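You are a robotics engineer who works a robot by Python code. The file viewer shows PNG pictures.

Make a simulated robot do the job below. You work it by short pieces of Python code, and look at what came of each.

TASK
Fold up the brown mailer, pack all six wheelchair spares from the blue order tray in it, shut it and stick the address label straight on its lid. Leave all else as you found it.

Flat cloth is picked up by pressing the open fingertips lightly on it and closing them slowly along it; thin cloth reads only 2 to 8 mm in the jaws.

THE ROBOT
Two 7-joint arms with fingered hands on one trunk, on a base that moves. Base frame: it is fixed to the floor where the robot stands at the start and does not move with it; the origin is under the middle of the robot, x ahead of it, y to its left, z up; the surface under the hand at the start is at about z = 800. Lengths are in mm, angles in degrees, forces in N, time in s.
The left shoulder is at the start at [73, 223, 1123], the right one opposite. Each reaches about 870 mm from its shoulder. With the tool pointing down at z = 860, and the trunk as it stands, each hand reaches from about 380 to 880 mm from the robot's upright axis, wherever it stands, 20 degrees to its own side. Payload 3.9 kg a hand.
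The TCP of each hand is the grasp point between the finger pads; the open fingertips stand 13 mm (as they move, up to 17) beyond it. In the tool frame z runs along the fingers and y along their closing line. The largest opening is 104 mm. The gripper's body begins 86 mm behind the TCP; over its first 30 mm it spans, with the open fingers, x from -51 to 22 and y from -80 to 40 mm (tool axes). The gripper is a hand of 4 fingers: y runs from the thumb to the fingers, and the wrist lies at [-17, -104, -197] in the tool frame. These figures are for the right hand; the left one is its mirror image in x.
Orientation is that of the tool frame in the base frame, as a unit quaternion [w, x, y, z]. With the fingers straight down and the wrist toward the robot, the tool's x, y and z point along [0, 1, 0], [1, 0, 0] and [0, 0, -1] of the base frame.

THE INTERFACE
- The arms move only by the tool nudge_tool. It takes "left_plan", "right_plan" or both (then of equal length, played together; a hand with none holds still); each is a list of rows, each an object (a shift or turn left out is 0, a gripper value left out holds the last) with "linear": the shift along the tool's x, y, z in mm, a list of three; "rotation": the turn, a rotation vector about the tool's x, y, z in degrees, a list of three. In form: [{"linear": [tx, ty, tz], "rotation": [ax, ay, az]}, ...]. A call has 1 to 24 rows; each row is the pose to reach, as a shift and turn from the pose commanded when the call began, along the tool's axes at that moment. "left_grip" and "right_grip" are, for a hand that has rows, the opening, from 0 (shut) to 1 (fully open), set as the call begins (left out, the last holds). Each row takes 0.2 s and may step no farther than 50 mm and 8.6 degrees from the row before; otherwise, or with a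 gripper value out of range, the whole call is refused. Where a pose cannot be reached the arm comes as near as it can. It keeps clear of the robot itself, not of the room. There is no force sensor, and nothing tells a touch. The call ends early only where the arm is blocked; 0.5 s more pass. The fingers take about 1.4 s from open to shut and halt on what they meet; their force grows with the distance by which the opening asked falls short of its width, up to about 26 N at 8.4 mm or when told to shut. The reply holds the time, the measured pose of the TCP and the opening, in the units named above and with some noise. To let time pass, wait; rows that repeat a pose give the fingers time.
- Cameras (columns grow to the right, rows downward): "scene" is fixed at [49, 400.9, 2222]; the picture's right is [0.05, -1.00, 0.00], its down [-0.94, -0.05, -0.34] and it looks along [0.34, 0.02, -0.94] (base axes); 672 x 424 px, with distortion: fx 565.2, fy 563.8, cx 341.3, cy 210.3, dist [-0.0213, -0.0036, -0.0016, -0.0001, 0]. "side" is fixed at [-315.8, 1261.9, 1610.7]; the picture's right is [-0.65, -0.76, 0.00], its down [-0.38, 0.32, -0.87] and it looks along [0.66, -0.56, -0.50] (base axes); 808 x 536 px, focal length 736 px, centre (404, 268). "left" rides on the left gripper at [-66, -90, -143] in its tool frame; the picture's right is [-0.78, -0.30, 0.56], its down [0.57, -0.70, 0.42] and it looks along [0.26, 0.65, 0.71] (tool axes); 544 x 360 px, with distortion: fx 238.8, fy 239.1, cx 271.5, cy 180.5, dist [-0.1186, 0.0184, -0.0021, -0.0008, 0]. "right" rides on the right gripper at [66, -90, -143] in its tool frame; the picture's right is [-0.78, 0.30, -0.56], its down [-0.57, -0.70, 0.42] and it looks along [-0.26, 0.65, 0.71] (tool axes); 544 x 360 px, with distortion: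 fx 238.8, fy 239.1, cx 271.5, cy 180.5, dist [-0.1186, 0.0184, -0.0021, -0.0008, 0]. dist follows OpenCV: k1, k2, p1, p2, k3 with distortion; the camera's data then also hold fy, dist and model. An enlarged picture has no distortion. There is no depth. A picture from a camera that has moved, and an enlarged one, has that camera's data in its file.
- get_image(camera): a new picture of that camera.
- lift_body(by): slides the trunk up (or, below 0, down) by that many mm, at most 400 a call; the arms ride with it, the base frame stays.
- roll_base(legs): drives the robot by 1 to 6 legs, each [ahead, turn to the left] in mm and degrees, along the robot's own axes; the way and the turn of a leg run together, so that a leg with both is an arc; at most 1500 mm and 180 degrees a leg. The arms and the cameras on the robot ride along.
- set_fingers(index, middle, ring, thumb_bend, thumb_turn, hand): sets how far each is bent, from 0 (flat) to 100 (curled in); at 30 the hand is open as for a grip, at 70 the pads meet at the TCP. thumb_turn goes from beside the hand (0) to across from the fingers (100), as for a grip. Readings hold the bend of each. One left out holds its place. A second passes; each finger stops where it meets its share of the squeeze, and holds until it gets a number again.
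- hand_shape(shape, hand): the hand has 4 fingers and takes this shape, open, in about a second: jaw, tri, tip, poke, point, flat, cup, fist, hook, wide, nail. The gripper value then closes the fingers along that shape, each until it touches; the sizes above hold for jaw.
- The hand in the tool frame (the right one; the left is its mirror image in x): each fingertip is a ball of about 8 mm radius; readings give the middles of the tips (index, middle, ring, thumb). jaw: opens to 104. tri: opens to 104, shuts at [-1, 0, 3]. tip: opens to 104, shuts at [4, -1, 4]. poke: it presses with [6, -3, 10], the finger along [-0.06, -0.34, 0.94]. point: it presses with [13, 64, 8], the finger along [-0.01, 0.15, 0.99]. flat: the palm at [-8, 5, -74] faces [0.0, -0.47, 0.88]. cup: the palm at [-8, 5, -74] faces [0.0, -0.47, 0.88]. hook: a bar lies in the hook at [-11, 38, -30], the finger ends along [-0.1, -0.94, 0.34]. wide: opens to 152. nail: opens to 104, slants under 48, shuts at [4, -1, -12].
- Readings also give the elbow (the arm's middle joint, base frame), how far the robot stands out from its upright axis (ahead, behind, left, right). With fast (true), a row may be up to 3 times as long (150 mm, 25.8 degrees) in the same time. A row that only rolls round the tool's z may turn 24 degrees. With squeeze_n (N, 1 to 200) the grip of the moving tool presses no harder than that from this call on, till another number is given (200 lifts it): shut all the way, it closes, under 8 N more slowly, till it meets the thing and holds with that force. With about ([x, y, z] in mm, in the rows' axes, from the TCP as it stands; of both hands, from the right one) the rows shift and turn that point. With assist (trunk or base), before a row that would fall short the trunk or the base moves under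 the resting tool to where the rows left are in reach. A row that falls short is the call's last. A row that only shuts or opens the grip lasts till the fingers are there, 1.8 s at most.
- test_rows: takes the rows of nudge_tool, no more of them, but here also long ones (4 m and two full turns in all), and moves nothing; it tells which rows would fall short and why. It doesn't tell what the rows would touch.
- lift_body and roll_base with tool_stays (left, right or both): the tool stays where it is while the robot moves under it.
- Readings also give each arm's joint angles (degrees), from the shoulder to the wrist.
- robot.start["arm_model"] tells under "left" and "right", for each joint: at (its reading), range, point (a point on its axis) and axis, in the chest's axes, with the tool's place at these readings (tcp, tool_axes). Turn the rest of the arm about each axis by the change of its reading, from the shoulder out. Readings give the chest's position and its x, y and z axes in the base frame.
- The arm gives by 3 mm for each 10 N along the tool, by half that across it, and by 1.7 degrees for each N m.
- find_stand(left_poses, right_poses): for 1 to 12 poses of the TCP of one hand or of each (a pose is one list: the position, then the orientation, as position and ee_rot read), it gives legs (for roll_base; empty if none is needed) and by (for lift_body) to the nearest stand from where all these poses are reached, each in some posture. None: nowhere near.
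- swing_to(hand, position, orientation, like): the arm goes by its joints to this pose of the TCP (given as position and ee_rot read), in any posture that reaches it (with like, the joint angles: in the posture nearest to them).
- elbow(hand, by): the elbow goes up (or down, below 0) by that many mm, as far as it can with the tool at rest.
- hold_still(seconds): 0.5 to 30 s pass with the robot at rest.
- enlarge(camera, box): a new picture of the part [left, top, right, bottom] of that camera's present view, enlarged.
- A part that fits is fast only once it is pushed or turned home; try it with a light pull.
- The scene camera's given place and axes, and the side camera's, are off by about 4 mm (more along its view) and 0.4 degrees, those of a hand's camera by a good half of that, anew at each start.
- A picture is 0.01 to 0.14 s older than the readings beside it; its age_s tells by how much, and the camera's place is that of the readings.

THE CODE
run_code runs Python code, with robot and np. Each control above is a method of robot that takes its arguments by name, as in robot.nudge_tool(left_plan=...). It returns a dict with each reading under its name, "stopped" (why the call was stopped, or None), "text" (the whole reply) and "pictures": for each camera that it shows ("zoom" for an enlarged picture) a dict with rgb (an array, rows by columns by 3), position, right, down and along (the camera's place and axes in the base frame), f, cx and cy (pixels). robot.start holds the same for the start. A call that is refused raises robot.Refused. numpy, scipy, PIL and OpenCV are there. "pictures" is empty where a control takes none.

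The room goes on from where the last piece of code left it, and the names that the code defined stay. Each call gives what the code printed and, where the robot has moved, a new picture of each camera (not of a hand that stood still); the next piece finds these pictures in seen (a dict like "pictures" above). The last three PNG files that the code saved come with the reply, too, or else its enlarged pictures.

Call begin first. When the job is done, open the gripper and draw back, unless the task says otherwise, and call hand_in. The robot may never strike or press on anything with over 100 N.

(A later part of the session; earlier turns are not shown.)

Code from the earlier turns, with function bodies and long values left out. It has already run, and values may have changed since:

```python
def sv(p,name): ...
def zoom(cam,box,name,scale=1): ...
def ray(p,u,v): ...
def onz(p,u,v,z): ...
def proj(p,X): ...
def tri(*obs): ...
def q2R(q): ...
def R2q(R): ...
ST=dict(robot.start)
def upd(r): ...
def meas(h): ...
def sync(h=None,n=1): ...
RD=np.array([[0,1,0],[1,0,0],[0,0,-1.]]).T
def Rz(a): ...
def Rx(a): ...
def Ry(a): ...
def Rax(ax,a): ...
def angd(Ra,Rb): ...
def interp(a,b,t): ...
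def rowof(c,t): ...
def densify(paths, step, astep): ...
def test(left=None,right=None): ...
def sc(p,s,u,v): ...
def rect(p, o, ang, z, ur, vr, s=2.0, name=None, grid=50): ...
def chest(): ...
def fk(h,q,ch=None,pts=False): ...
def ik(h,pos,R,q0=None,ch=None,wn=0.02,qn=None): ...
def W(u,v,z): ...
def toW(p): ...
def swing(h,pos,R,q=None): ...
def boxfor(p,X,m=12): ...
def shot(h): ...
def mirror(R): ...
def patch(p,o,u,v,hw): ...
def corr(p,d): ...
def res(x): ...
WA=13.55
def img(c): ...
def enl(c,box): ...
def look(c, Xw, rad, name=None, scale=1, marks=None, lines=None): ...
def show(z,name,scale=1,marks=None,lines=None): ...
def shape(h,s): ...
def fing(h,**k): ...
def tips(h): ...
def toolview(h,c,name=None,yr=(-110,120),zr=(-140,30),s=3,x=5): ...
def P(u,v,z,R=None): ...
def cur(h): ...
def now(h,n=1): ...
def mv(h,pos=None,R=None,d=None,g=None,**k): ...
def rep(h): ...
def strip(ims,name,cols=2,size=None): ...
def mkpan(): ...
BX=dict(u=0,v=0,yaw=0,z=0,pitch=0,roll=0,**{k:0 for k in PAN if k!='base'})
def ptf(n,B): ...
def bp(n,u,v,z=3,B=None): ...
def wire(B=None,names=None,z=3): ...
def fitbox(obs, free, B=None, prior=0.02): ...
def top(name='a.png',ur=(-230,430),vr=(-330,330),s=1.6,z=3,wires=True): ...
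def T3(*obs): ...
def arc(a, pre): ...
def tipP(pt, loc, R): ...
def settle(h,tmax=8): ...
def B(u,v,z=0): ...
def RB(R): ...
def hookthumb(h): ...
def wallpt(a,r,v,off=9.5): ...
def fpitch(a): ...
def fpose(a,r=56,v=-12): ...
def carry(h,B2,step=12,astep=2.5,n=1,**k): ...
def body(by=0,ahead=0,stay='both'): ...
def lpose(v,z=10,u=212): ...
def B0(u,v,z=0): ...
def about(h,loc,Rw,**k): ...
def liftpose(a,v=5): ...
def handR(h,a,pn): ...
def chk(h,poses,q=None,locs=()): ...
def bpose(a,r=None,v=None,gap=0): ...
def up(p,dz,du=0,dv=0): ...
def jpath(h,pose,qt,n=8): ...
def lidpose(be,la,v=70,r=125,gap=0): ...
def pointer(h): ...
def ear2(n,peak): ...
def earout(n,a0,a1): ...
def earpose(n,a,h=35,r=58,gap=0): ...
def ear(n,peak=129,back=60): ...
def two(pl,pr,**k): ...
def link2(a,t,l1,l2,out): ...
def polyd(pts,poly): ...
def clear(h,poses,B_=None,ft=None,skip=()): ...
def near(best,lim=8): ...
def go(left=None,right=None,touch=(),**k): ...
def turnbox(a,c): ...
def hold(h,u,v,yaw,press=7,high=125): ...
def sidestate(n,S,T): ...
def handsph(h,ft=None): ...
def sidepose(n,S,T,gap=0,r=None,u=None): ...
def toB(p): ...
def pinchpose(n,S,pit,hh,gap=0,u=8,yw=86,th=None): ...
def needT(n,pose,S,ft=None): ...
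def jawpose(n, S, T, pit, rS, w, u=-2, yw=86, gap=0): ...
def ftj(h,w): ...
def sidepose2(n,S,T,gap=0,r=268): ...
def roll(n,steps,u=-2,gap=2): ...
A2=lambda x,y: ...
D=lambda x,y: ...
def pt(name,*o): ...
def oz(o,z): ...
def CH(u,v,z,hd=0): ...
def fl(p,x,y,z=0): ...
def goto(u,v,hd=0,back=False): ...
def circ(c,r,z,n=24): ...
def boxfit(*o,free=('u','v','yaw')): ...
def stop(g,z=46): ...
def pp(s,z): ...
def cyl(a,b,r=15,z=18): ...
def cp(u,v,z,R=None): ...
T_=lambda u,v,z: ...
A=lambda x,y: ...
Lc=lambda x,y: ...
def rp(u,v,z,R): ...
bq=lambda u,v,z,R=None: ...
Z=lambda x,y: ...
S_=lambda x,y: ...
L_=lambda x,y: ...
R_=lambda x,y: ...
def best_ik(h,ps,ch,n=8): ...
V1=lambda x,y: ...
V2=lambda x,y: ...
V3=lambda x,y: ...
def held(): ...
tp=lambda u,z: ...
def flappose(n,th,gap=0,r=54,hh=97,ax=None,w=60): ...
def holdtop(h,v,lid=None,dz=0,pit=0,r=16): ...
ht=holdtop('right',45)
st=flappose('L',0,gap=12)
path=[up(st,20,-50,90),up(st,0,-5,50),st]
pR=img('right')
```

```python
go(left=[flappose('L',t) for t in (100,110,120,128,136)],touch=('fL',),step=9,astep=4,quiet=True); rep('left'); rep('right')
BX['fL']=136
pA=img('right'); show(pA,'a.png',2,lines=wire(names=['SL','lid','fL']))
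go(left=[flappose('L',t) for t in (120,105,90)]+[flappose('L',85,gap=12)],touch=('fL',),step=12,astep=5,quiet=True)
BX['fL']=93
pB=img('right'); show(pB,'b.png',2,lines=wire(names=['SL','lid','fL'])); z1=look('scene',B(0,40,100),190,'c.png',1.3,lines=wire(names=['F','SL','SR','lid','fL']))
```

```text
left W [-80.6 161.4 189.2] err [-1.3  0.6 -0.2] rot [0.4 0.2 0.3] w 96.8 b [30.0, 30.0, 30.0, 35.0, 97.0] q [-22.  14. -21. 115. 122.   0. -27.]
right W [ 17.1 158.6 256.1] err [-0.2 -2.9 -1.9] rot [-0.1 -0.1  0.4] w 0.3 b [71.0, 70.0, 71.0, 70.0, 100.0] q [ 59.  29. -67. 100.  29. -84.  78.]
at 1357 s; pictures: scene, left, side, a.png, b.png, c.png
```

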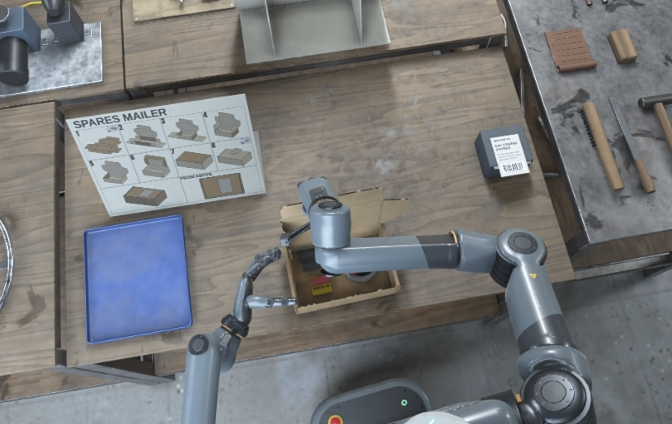

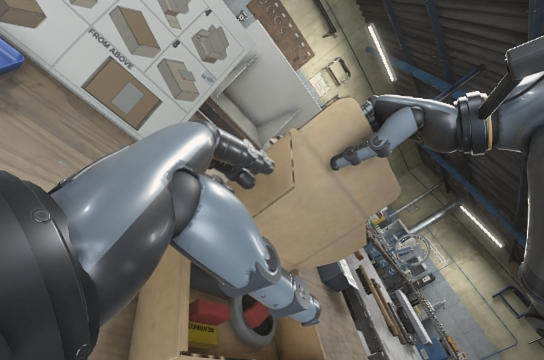

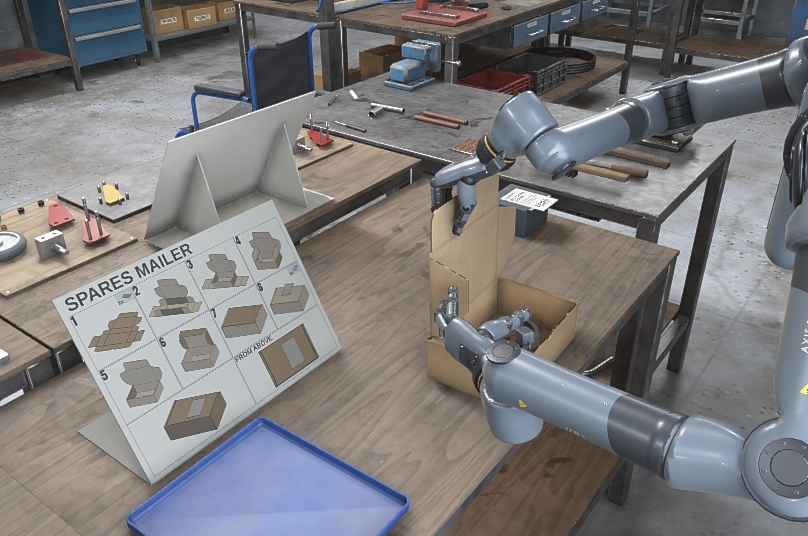

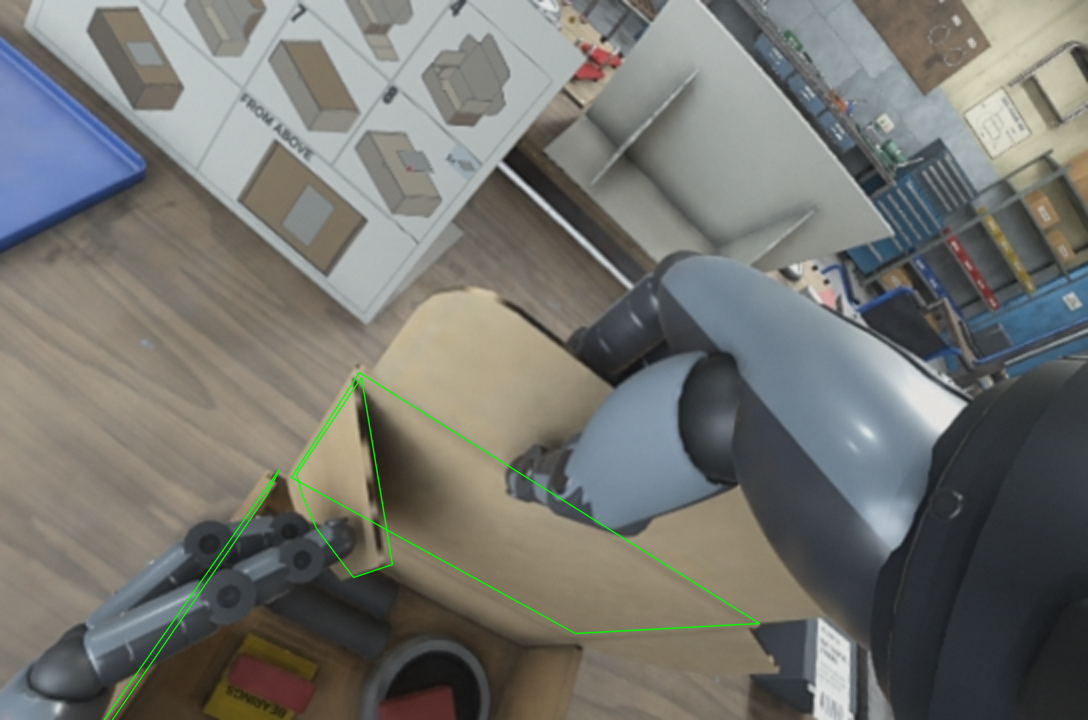

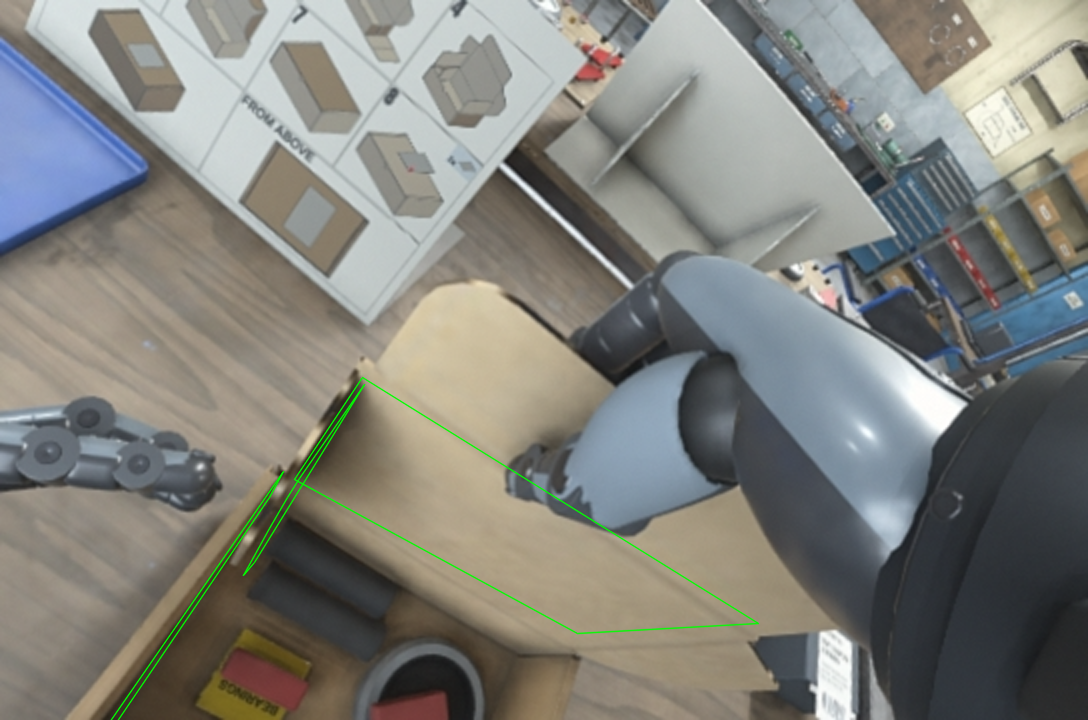

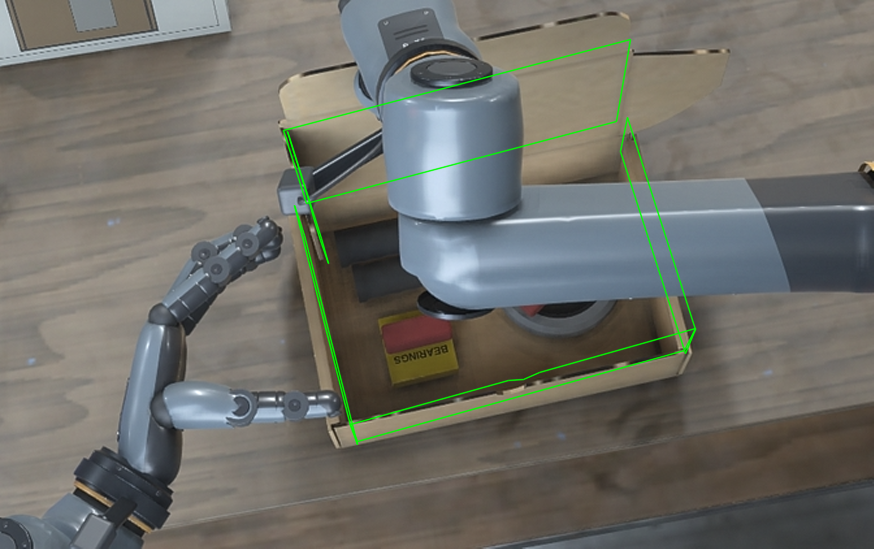

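```python
go(left=[up(flappose('L',85,gap=12),10,-30,90)],quiet=True,touch=('fL',)); 
mv('right',g=0.45,squeeze_n=200,touch='all'); settle('right',1.5); mv('right',d=(0,0,95),touch=('T','lid'))
go(right=[P(-60,-130,350,RB(Rz(25)@RD))],quiet=True)
z1=look('scene',B(0,0,100),200,'a.png',1.6,lines=wire(names=['F','SL','SR','lid','fL','fR','T'])); pB=img('right'); show(pB,'b.png',2,lines=wire(names=['SL','lid','fL'])); pL=img('left'); show(pL,'c.png',2,lines=wire(names=['SL','lid','fL']))
```

```text
at 1370 s; pictures: scene, right, left, side, a.png, b.png, c.png
```

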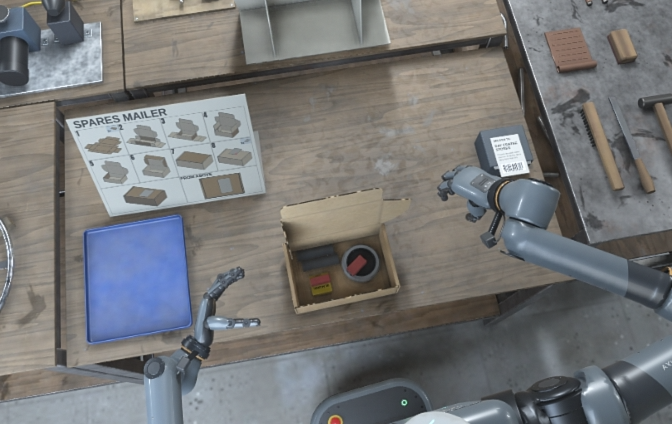

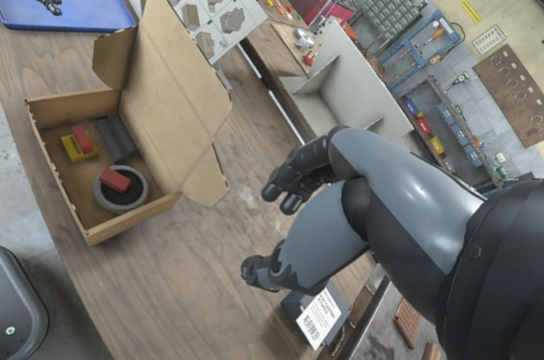

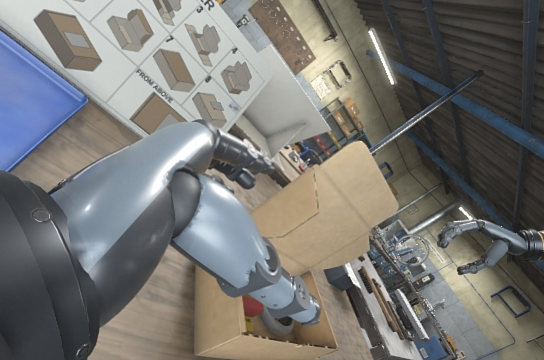

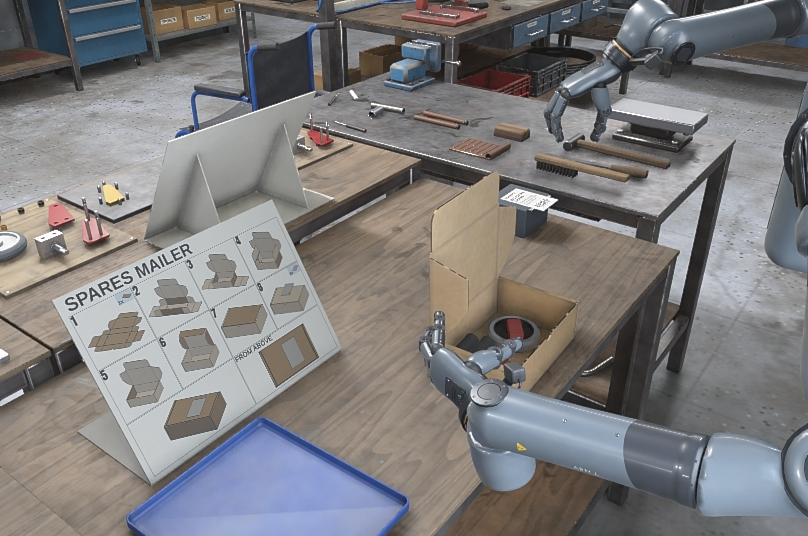

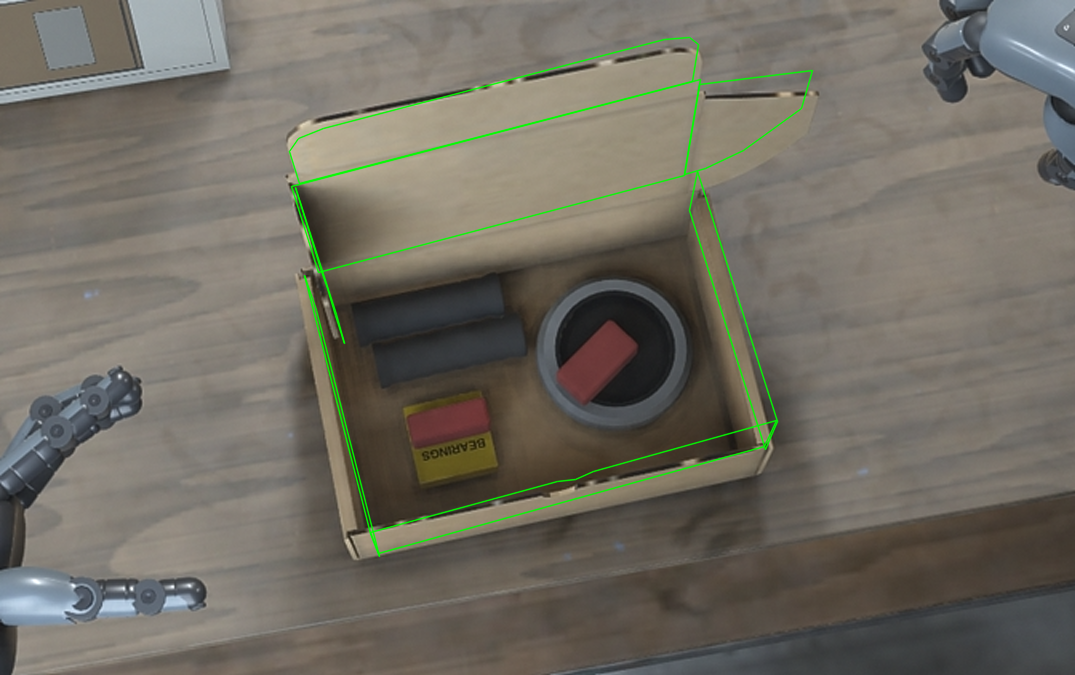

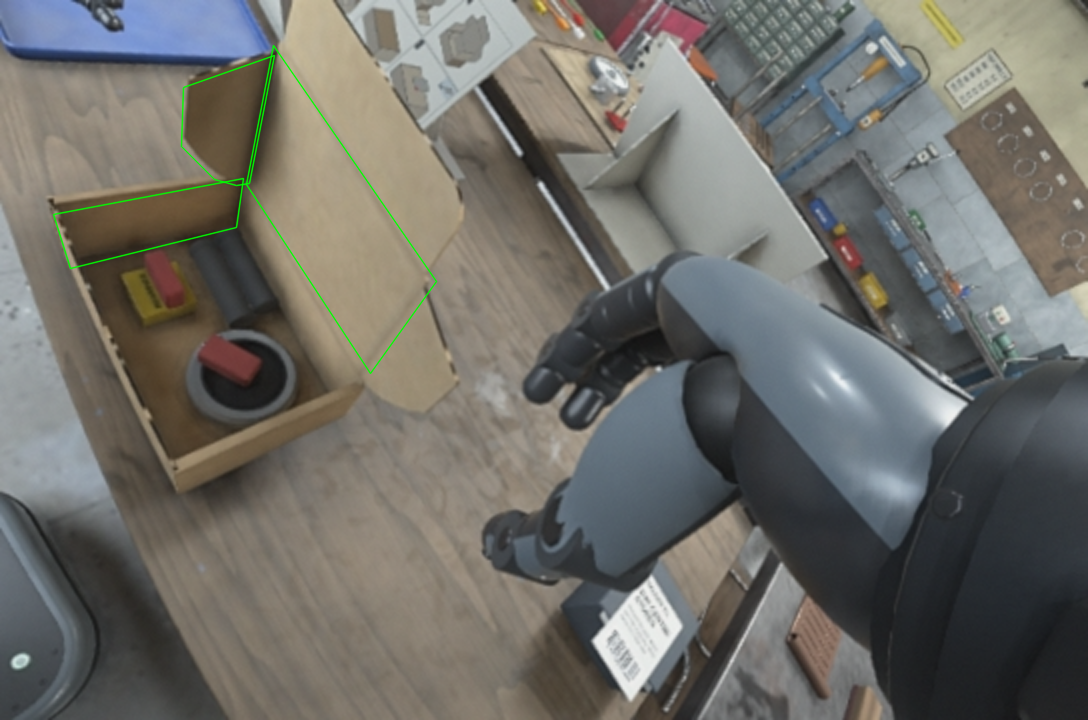

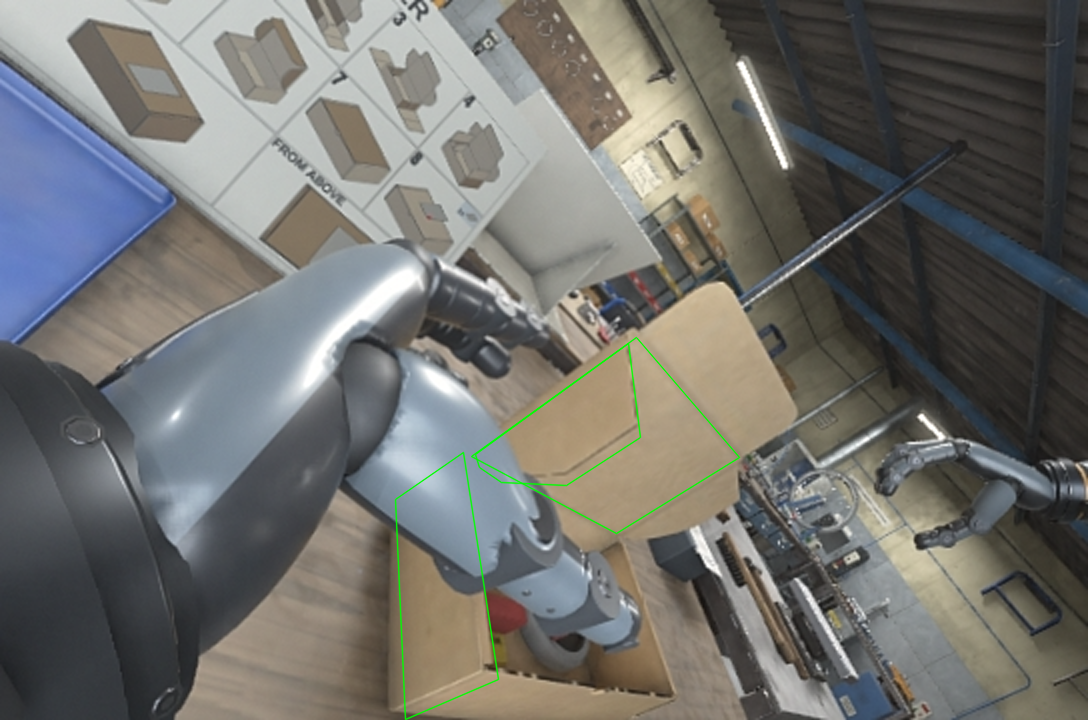

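```python
b=fitbox([(z1,1.6,773,446,'SR',-82,-205,0),(z1,1.6,344,539,'SL',-82,205,0),(z1,1.6,298,272,'SL',82,205,0),(z1,1.6,818,93,'fR',287,-185,1.5),(z1,1.6,703,97,'fR',311,-116,1.5),(z1,1.6,291,182,'lid',318.5,116.5,1.5),(z1,1.6,338,338,'fL',287,185,1.5),(pB,2,185,85,'fL',287,185,3),(pL,2,636,421,'fL',287,185,0),(pB,2,458,381,'fR',287,-185,3),(pB,2,428,412,'fR',228,-185,3)],['u','v','yaw','lid','fL','fR']); BX.update(b)
ht=holdtop('left',-45)
path=[P(-70,400,260,RB(Rz(-45)@Ry(-30)@RD)),P(-60,330,350,RB(Rz(-25)@RD)),up(ht,100,0,120),up(ht,95),ht]
st=flappose('R',0,gap=12); pathR=[P(-80,-200,260,RB(Rz(45)@Ry(-25)@RD)),up(st,20,-50,-90),up(st,0,-5,-50),st]
print(test(left=path)['text'][:100],test(right=pathR)['text'][:100])
mv('right',g=1.0); go(right=pathR[:2],quiet=True); rep('right')
mv('left',g=0.45); go(left=path[:4],quiet=True); go(left=path[4:],quiet=True,step=15); rep('left')
mv('left',g=0,squeeze_n=22,touch='all'); settle('left',2); rep('left')
go(right=pathR[2:],quiet=True); rep('right')
pL=img('left'); show(pL,'c.png',2,lines=wire(names=['SR','lid','fR']))
```

```text
{'u': -69.5, 'v': 114.9, 'yaw': 1.6, 'lid': 0.6, 'fL': 95.1, 'fR': -2.3} res [ -0.8  -0.8   2.4  -0.9  -0.3   1.9  -1.1  -2.4  -0.5   2.9  -1.3   0.7  -5.1 -12.4  -2.8  -0.2  -0.2   7.9  -0.3   2.7  -1.1   0.8]
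every row is in reach
left fingertips at the last pose, as now bent (base frame): [[553.0, 402.0, 10 every row is in reach
right fingertips at the last pose, as now bent (base frame): [[521.0, 266.0, 9
right W [ -65.9 -167.9  207.1] err [-0.8 -2.3 -1.7] rot [-0.1  0.3  0.4] w 101.1 b [31.0, 30.0, 30.0, 29.0, 98.0] q [  46.   72. -108.   75.   39.   76.  114.]
left W [ 15.   73.8 255.7] err [-1.   1.6 -2.3] rot [ 0.1 -0.2  0.2] w 46.6 b [52.0, 52.0, 52.0, 52.0, 100.0] q [ 57.  28. -65. 102.  27. -85.  75.]
left W [ 15.2  73.4 255.3] err [-0.8  1.1 -2.7] rot [ 0.2 -0.   0.1] w 0.0 b [71.0, 71.0, 71.0, 69.0, 100.0] q [ 57.  28. -65. 102.  27. -84.  75.]
right W [-14.9 -76.7 187.3] err [ 0.2 -1.  -1.5] rot [-0.   0.1  0.2] w 101.1 b [31.0, 30.0, 30.0, 29.0, 98.0] q [  49.   59. -106.   70.   44.   68.  113.]
at 1393 s; pictures: scene, right, left, side, c.png
```

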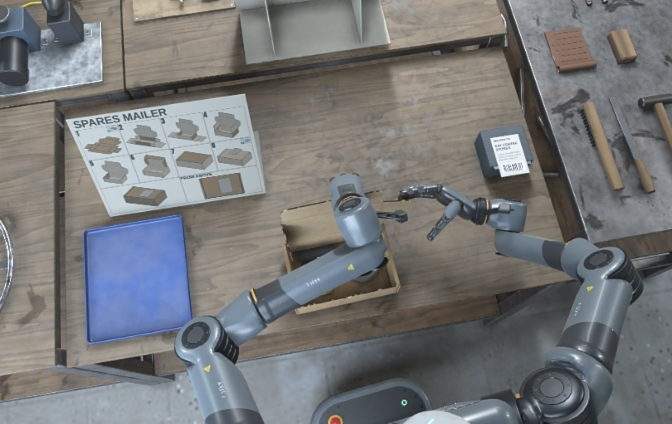

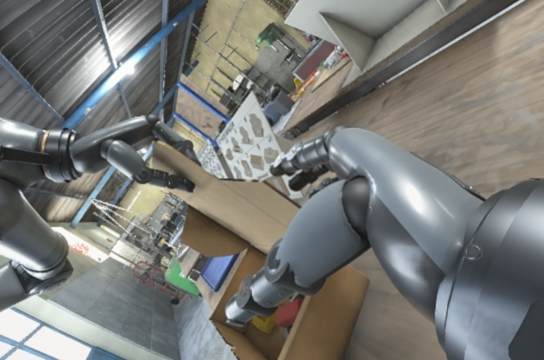

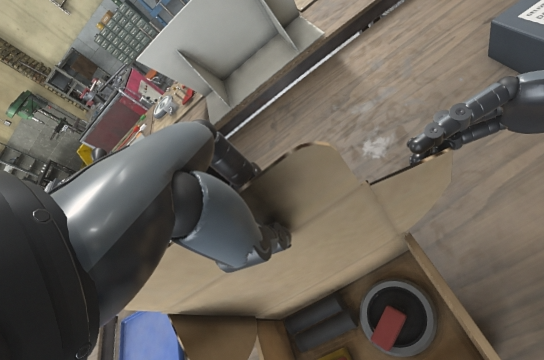

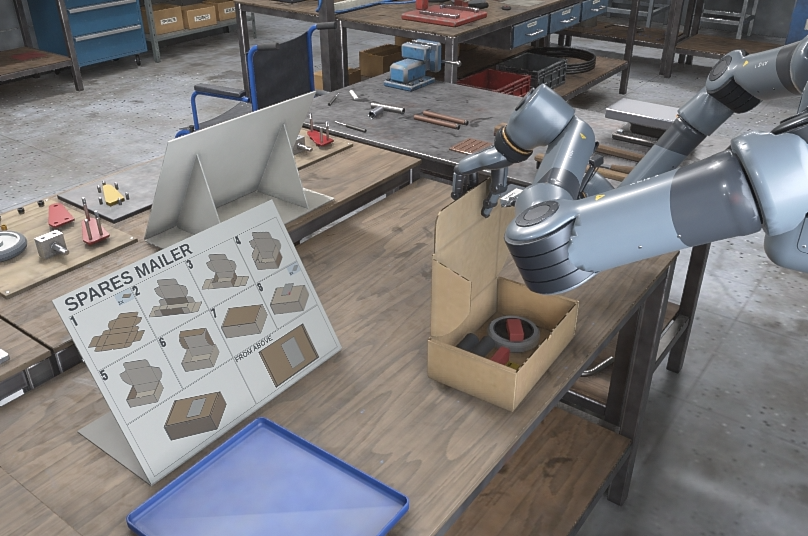

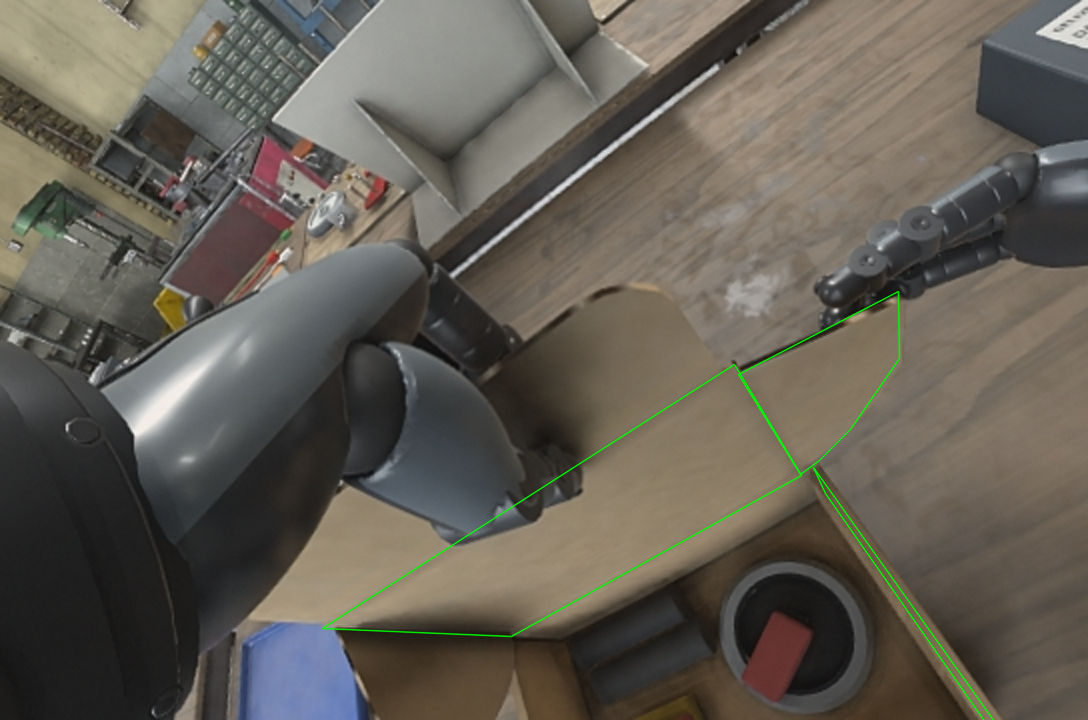

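```python
fp=[flappose('R',t) for t in (0,15,30,45,60,75,90,105,120,136)]
chk('right',fp); print(test(right=fp)['text'][:300]); print(toW(ST['right_elbow']),toW(ST['left_elbow']))
```

```text
[  49.   61. -105.   74.   44.   67.  111.] e0/0 wr [ -61. -296.  172.] el [-281. -347.  442.] cam [ -65. -241.  255.] []
[  47.   65. -104.   82.   46.   63.  107.] e0/0 wr [ -87. -293.  172.] el [-293. -361.  448.] cam [ -88. -237.  255.] []
[  45.   68. -103.   88.   48.   60.  102.] e0/0 wr [-112. -285.  172.] el [-305. -371.  453.] cam [-110. -229.  255.] []
[  43.   70. -101.   95.   52.   56.   96.] e0/0 wr [-135. -273.  173.] el [-315. -379.  456.] cam [-131. -218.  255.] []
[ 39.  72. -97. 103.  61.  52.  85.] e0/0 wr [-169. -250.  173.] el [-328. -387.  455.] cam [-160. -195.  255.] []
[ 36.  72. -94. 110.  72.  49.  72.] e0/0 wr [-199. -222.  173.] el [-337. -390.  450.] cam [-184. -168.  255.] []
[ 33.  70. -90. 115.  84.  48.  59.] e0/0 wr [-223. -189.  173.] el [-341. -388.  440.] cam [-203. -138.  255.] []
[ 31.  66. -87. 119.  99.  52.  43.] e0/0 wr [-250. -144.  173.] el [-339. -379.  420.] cam [-222.  -96.  255.] []
[ 30.  60. -85. 120. 110.  59.  30.] e0/0 wr [-268.  -95.  173.] el [-334. -361.  394.] cam [-233.  -52.  255.] []
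[ 28.  52. -81. 118. 118.  67.  21.] e0/0 wr [-276.  -43.  173.] el [-329. -334.  363.] cam [-234.   -6.  255.] []
every row is in reach
right fingertips at the last pose, as now bent (base frame): [[458.0, 347.0, 1001.0], [460.0, 348.0, 978.0], [457.0, 344.0, 954.0], [346.0, 386.0, 989.0]]
[-276.6 -340.8  436. ] [-260.2  389.3  404.9]
at 1393 s; pictures: scene, side
```

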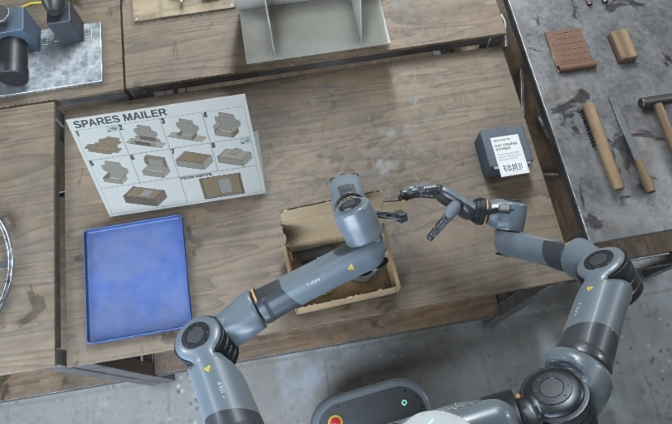

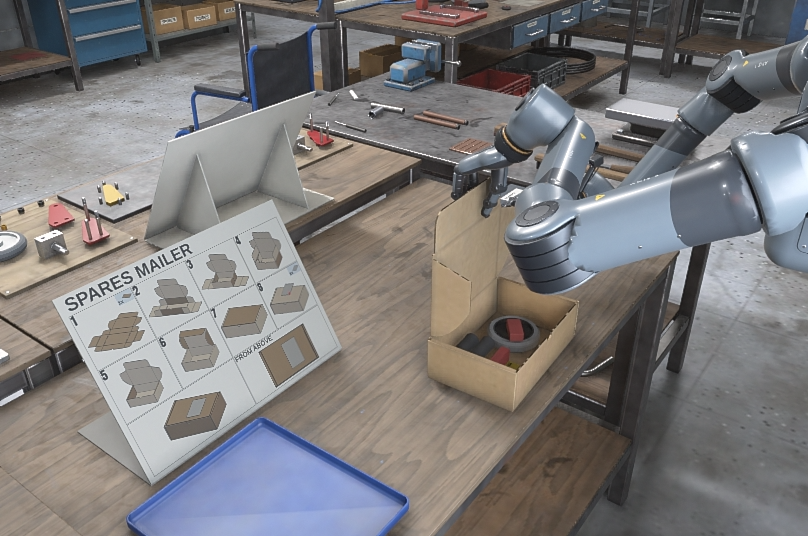

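```python
go(right=[flappose('R',t) for t in (0,10,20,30,45,60,75,90,100,110,120,128,135)],touch=('fR',),step=9,astep=4,quiet=True); rep('right'); rep('left')
BX['fR']=135
pA=img('left'); show(pA,'a.png',2,lines=wire(names=['SR','lid','fR']))
go(right=[flappose('R',t) for t in (120,105,90)]+[flappose('R',85,gap=14)],touch=('fR',),step=12,astep=5,quiet=True)
BX['fR']=93
pB=img('left'); show(pB,'b.png',2,lines=wire(names=['SR','lid','fR'])); z1=look('scene',B(0,0,100),190,'c.png',1.5,lines=wire(names=['F','SL','SR','lid','fL','fR']))
```

```text
right W [-81.8  57.1 189.8] err [-1.2 -4.4  0.4] rot [-0.3  0.1 -0.2] w 102.3 b [31.0, 31.0, 30.0, 29.0, 98.0] q [ 25.  52. -78. 119. 116.  64.  19.]
left W [ 16.3  73.1 256.4] err [ 0.3  0.8 -1.6] rot [ 0.2 -0.   0.1] w 0.0 b [71.0, 71.0, 71.0, 69.0, 100.0] q [ 57.  28. -65. 102.  27. -84.  75.]
at 1402 s; pictures: scene, right, side, a.png, b.png, c.png
```

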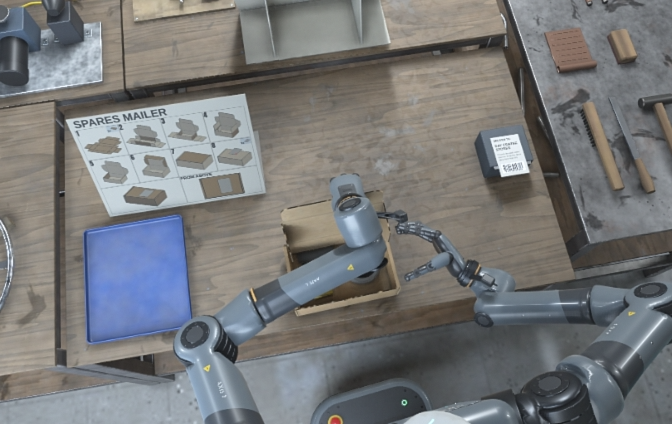

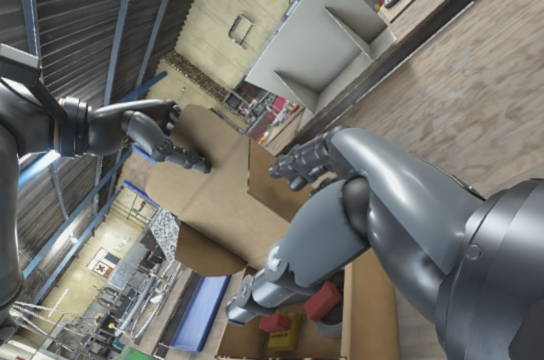

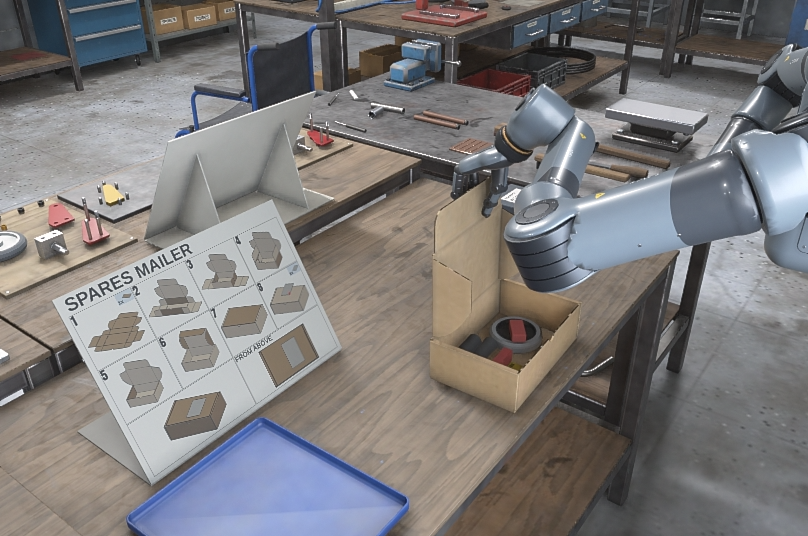

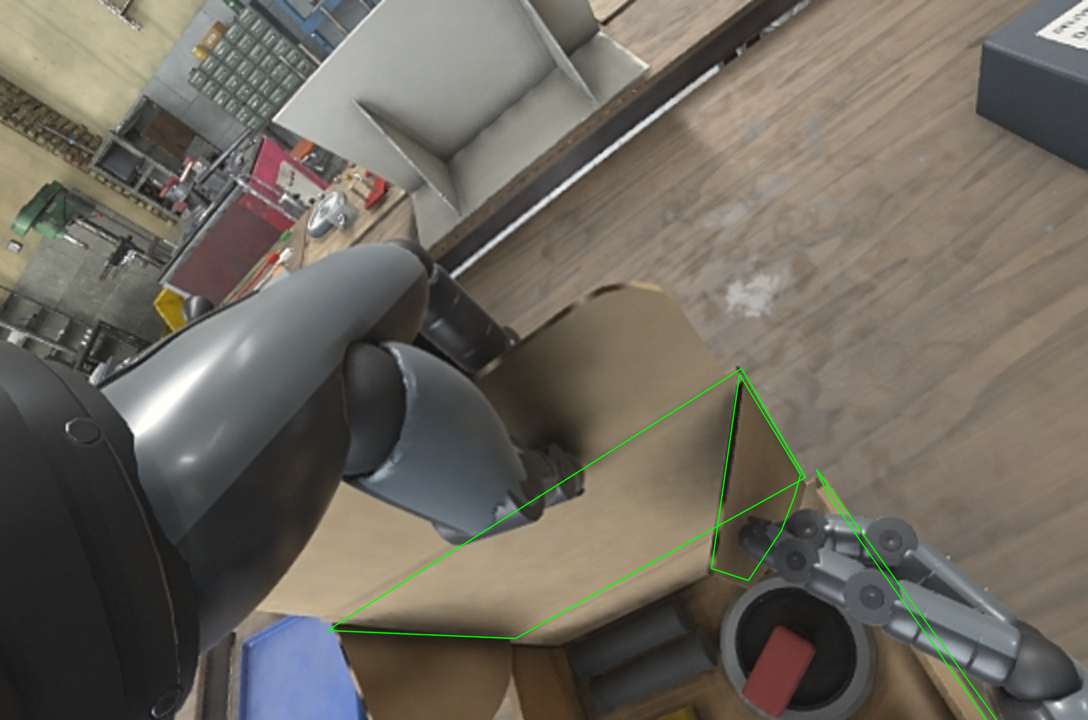

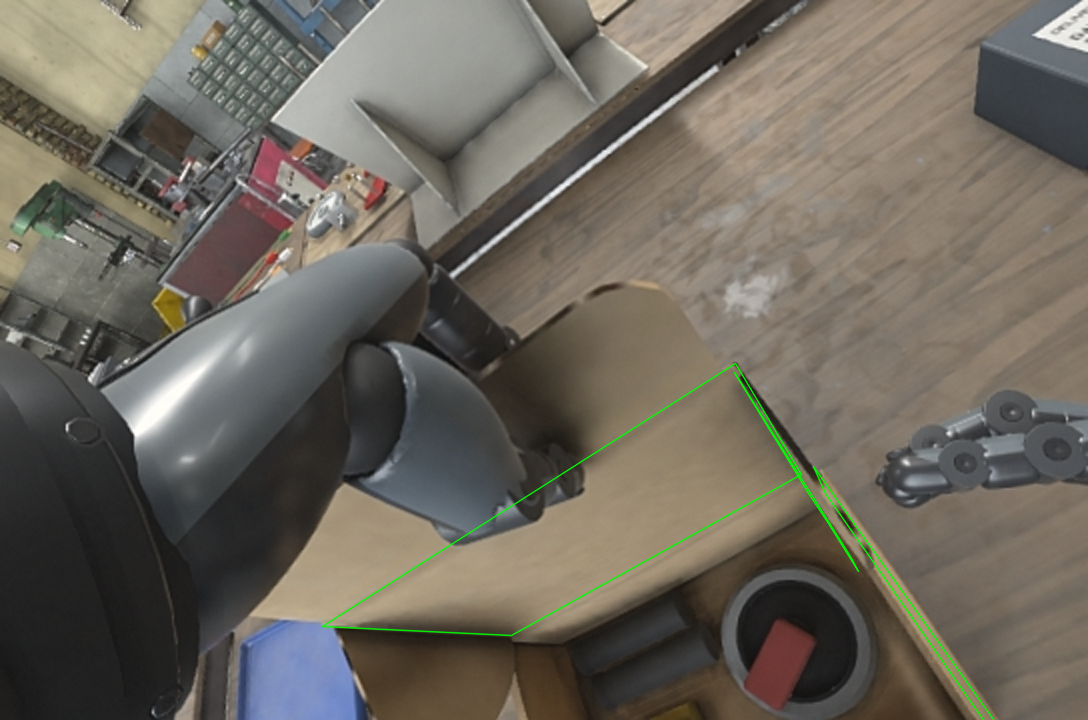

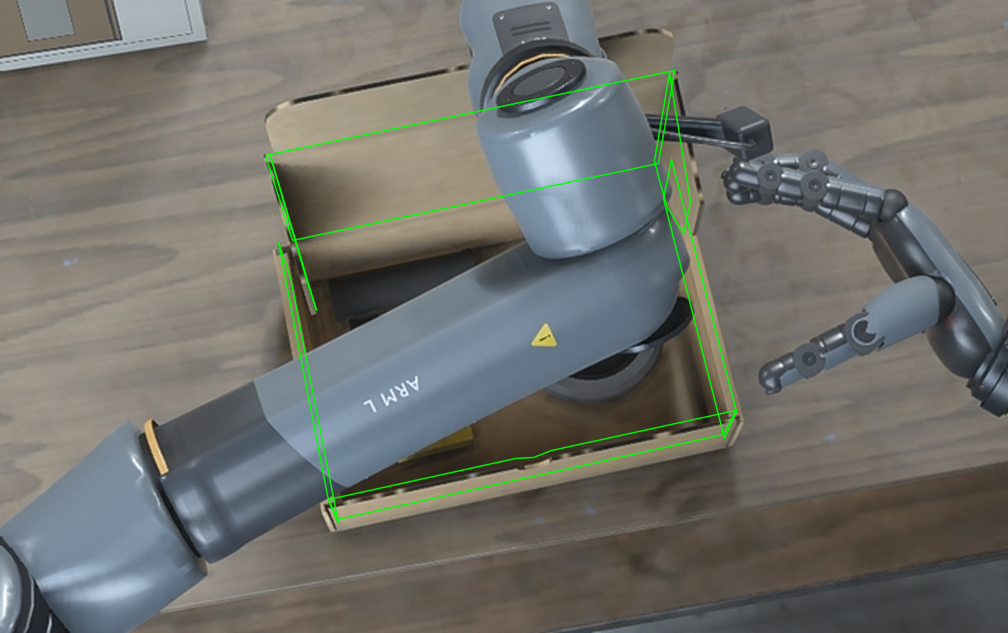

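```python
import inspect
zs=look('scene',(-60,115,120),190,'a.png',1,lines=None)
zd=look('side',(-60,115,140),230,'b.png',1,lines=None)
print(zs['rgb'].shape,zd['rgb'].shape)
pr=img('right'); show(pr,'c.png',2)
```

```text
(422, 672, 3) (536, 808, 3)
at 1402 s; pictures: a.png, b.png, c.png
```

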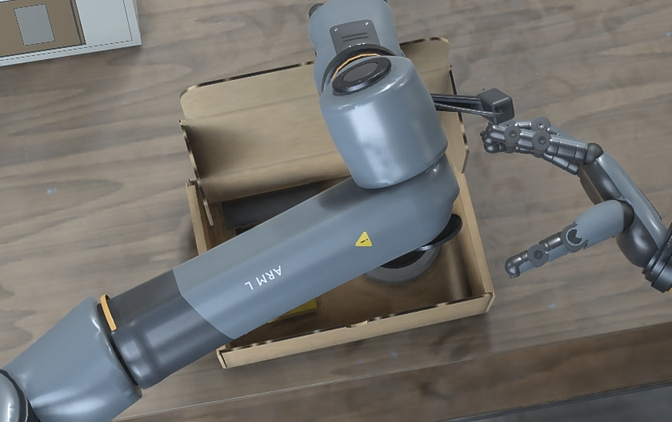

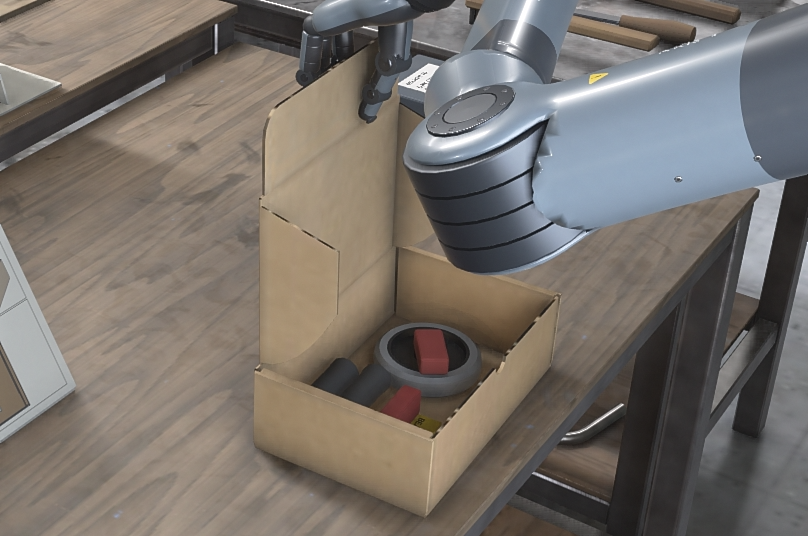

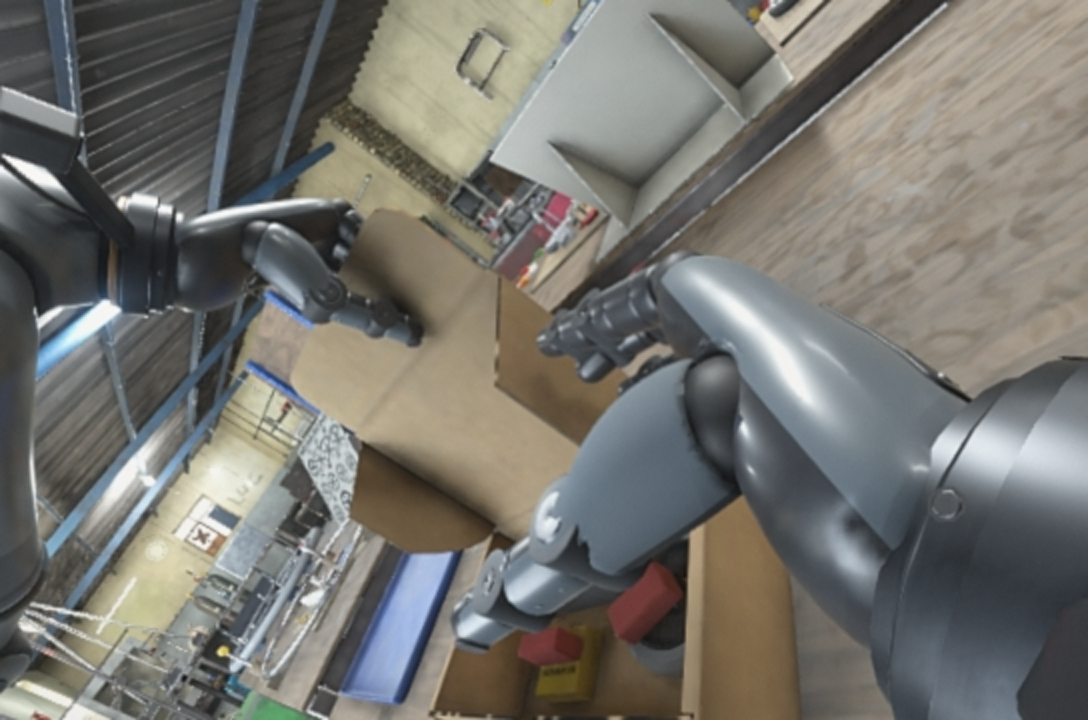

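```python
rep('left'); rep('right'); print(tips('left'),tips('right'))
b=fitbox([(zs,1,221,365,'SL',-82,205,0),(zs,1,494,308,'SR',-82,-205,0),(zs,1,188,184,'SL',82,205,0),
 (zd,1,436,436,'SL',-82,205,0),(zd,1,254,370,'SL',82,205,0),(zd,1,560,296,'SR',-82,-205,0)],['u','v','yaw'])
show(zs,'a.png',2,lines=wire(b,names=['SL','SR','F','lid','T','fL','fR'],z=0))
show(zd,'b.png',1.5,lines=wire(b,names=['SL','SR','F','lid','T','fL','fR'],z=0))
show(pr,'c.png',2,lines=wire(b,names=['SL','SR','F','lid','T','fL','fR'],z=0))
```

```text
left W [ 16.1  72.5 257.6] err [ 0.1  0.3 -0.4] rot [-0.1 -0.1 -0. ] w 0.0 b [71.0, 71.0, 71.0, 69.0, 100.0] q [ 57.  29. -66. 102.  28. -84.  76.]
right W [-95.1 -29.8 189.1] err [-1.3 -2.6 -0.4] rot [ 0.3 -0.1  0.2] w 103.1 b [31.0, 30.0, 30.0, 30.0, 98.0] q [ 31.  73. -89. 113.  76.  48.  67.]
[[ 20.5  64.8 254.1]
 [ 20.9  83.4 254. ]
 [ 20.2 102.3 258.1]
 [  7.5  71.4 254.4]] [[ -38.4  -31.6  201.4]
 [ -36.2  -30.4  178.6]
 [ -36.9  -33.9  154.5]
 [-154.9  -23.8  188.9]]
{'u': -79.4, 'v': 115.2, 'yaw': 0.7} res [-2.9 -7.   0.2 -6.5 -0.4  1.8 -0.3  5.   4.8  2.3  5.7  0.9]
at 1402 s; pictures: a.png, b.png, c.png
```

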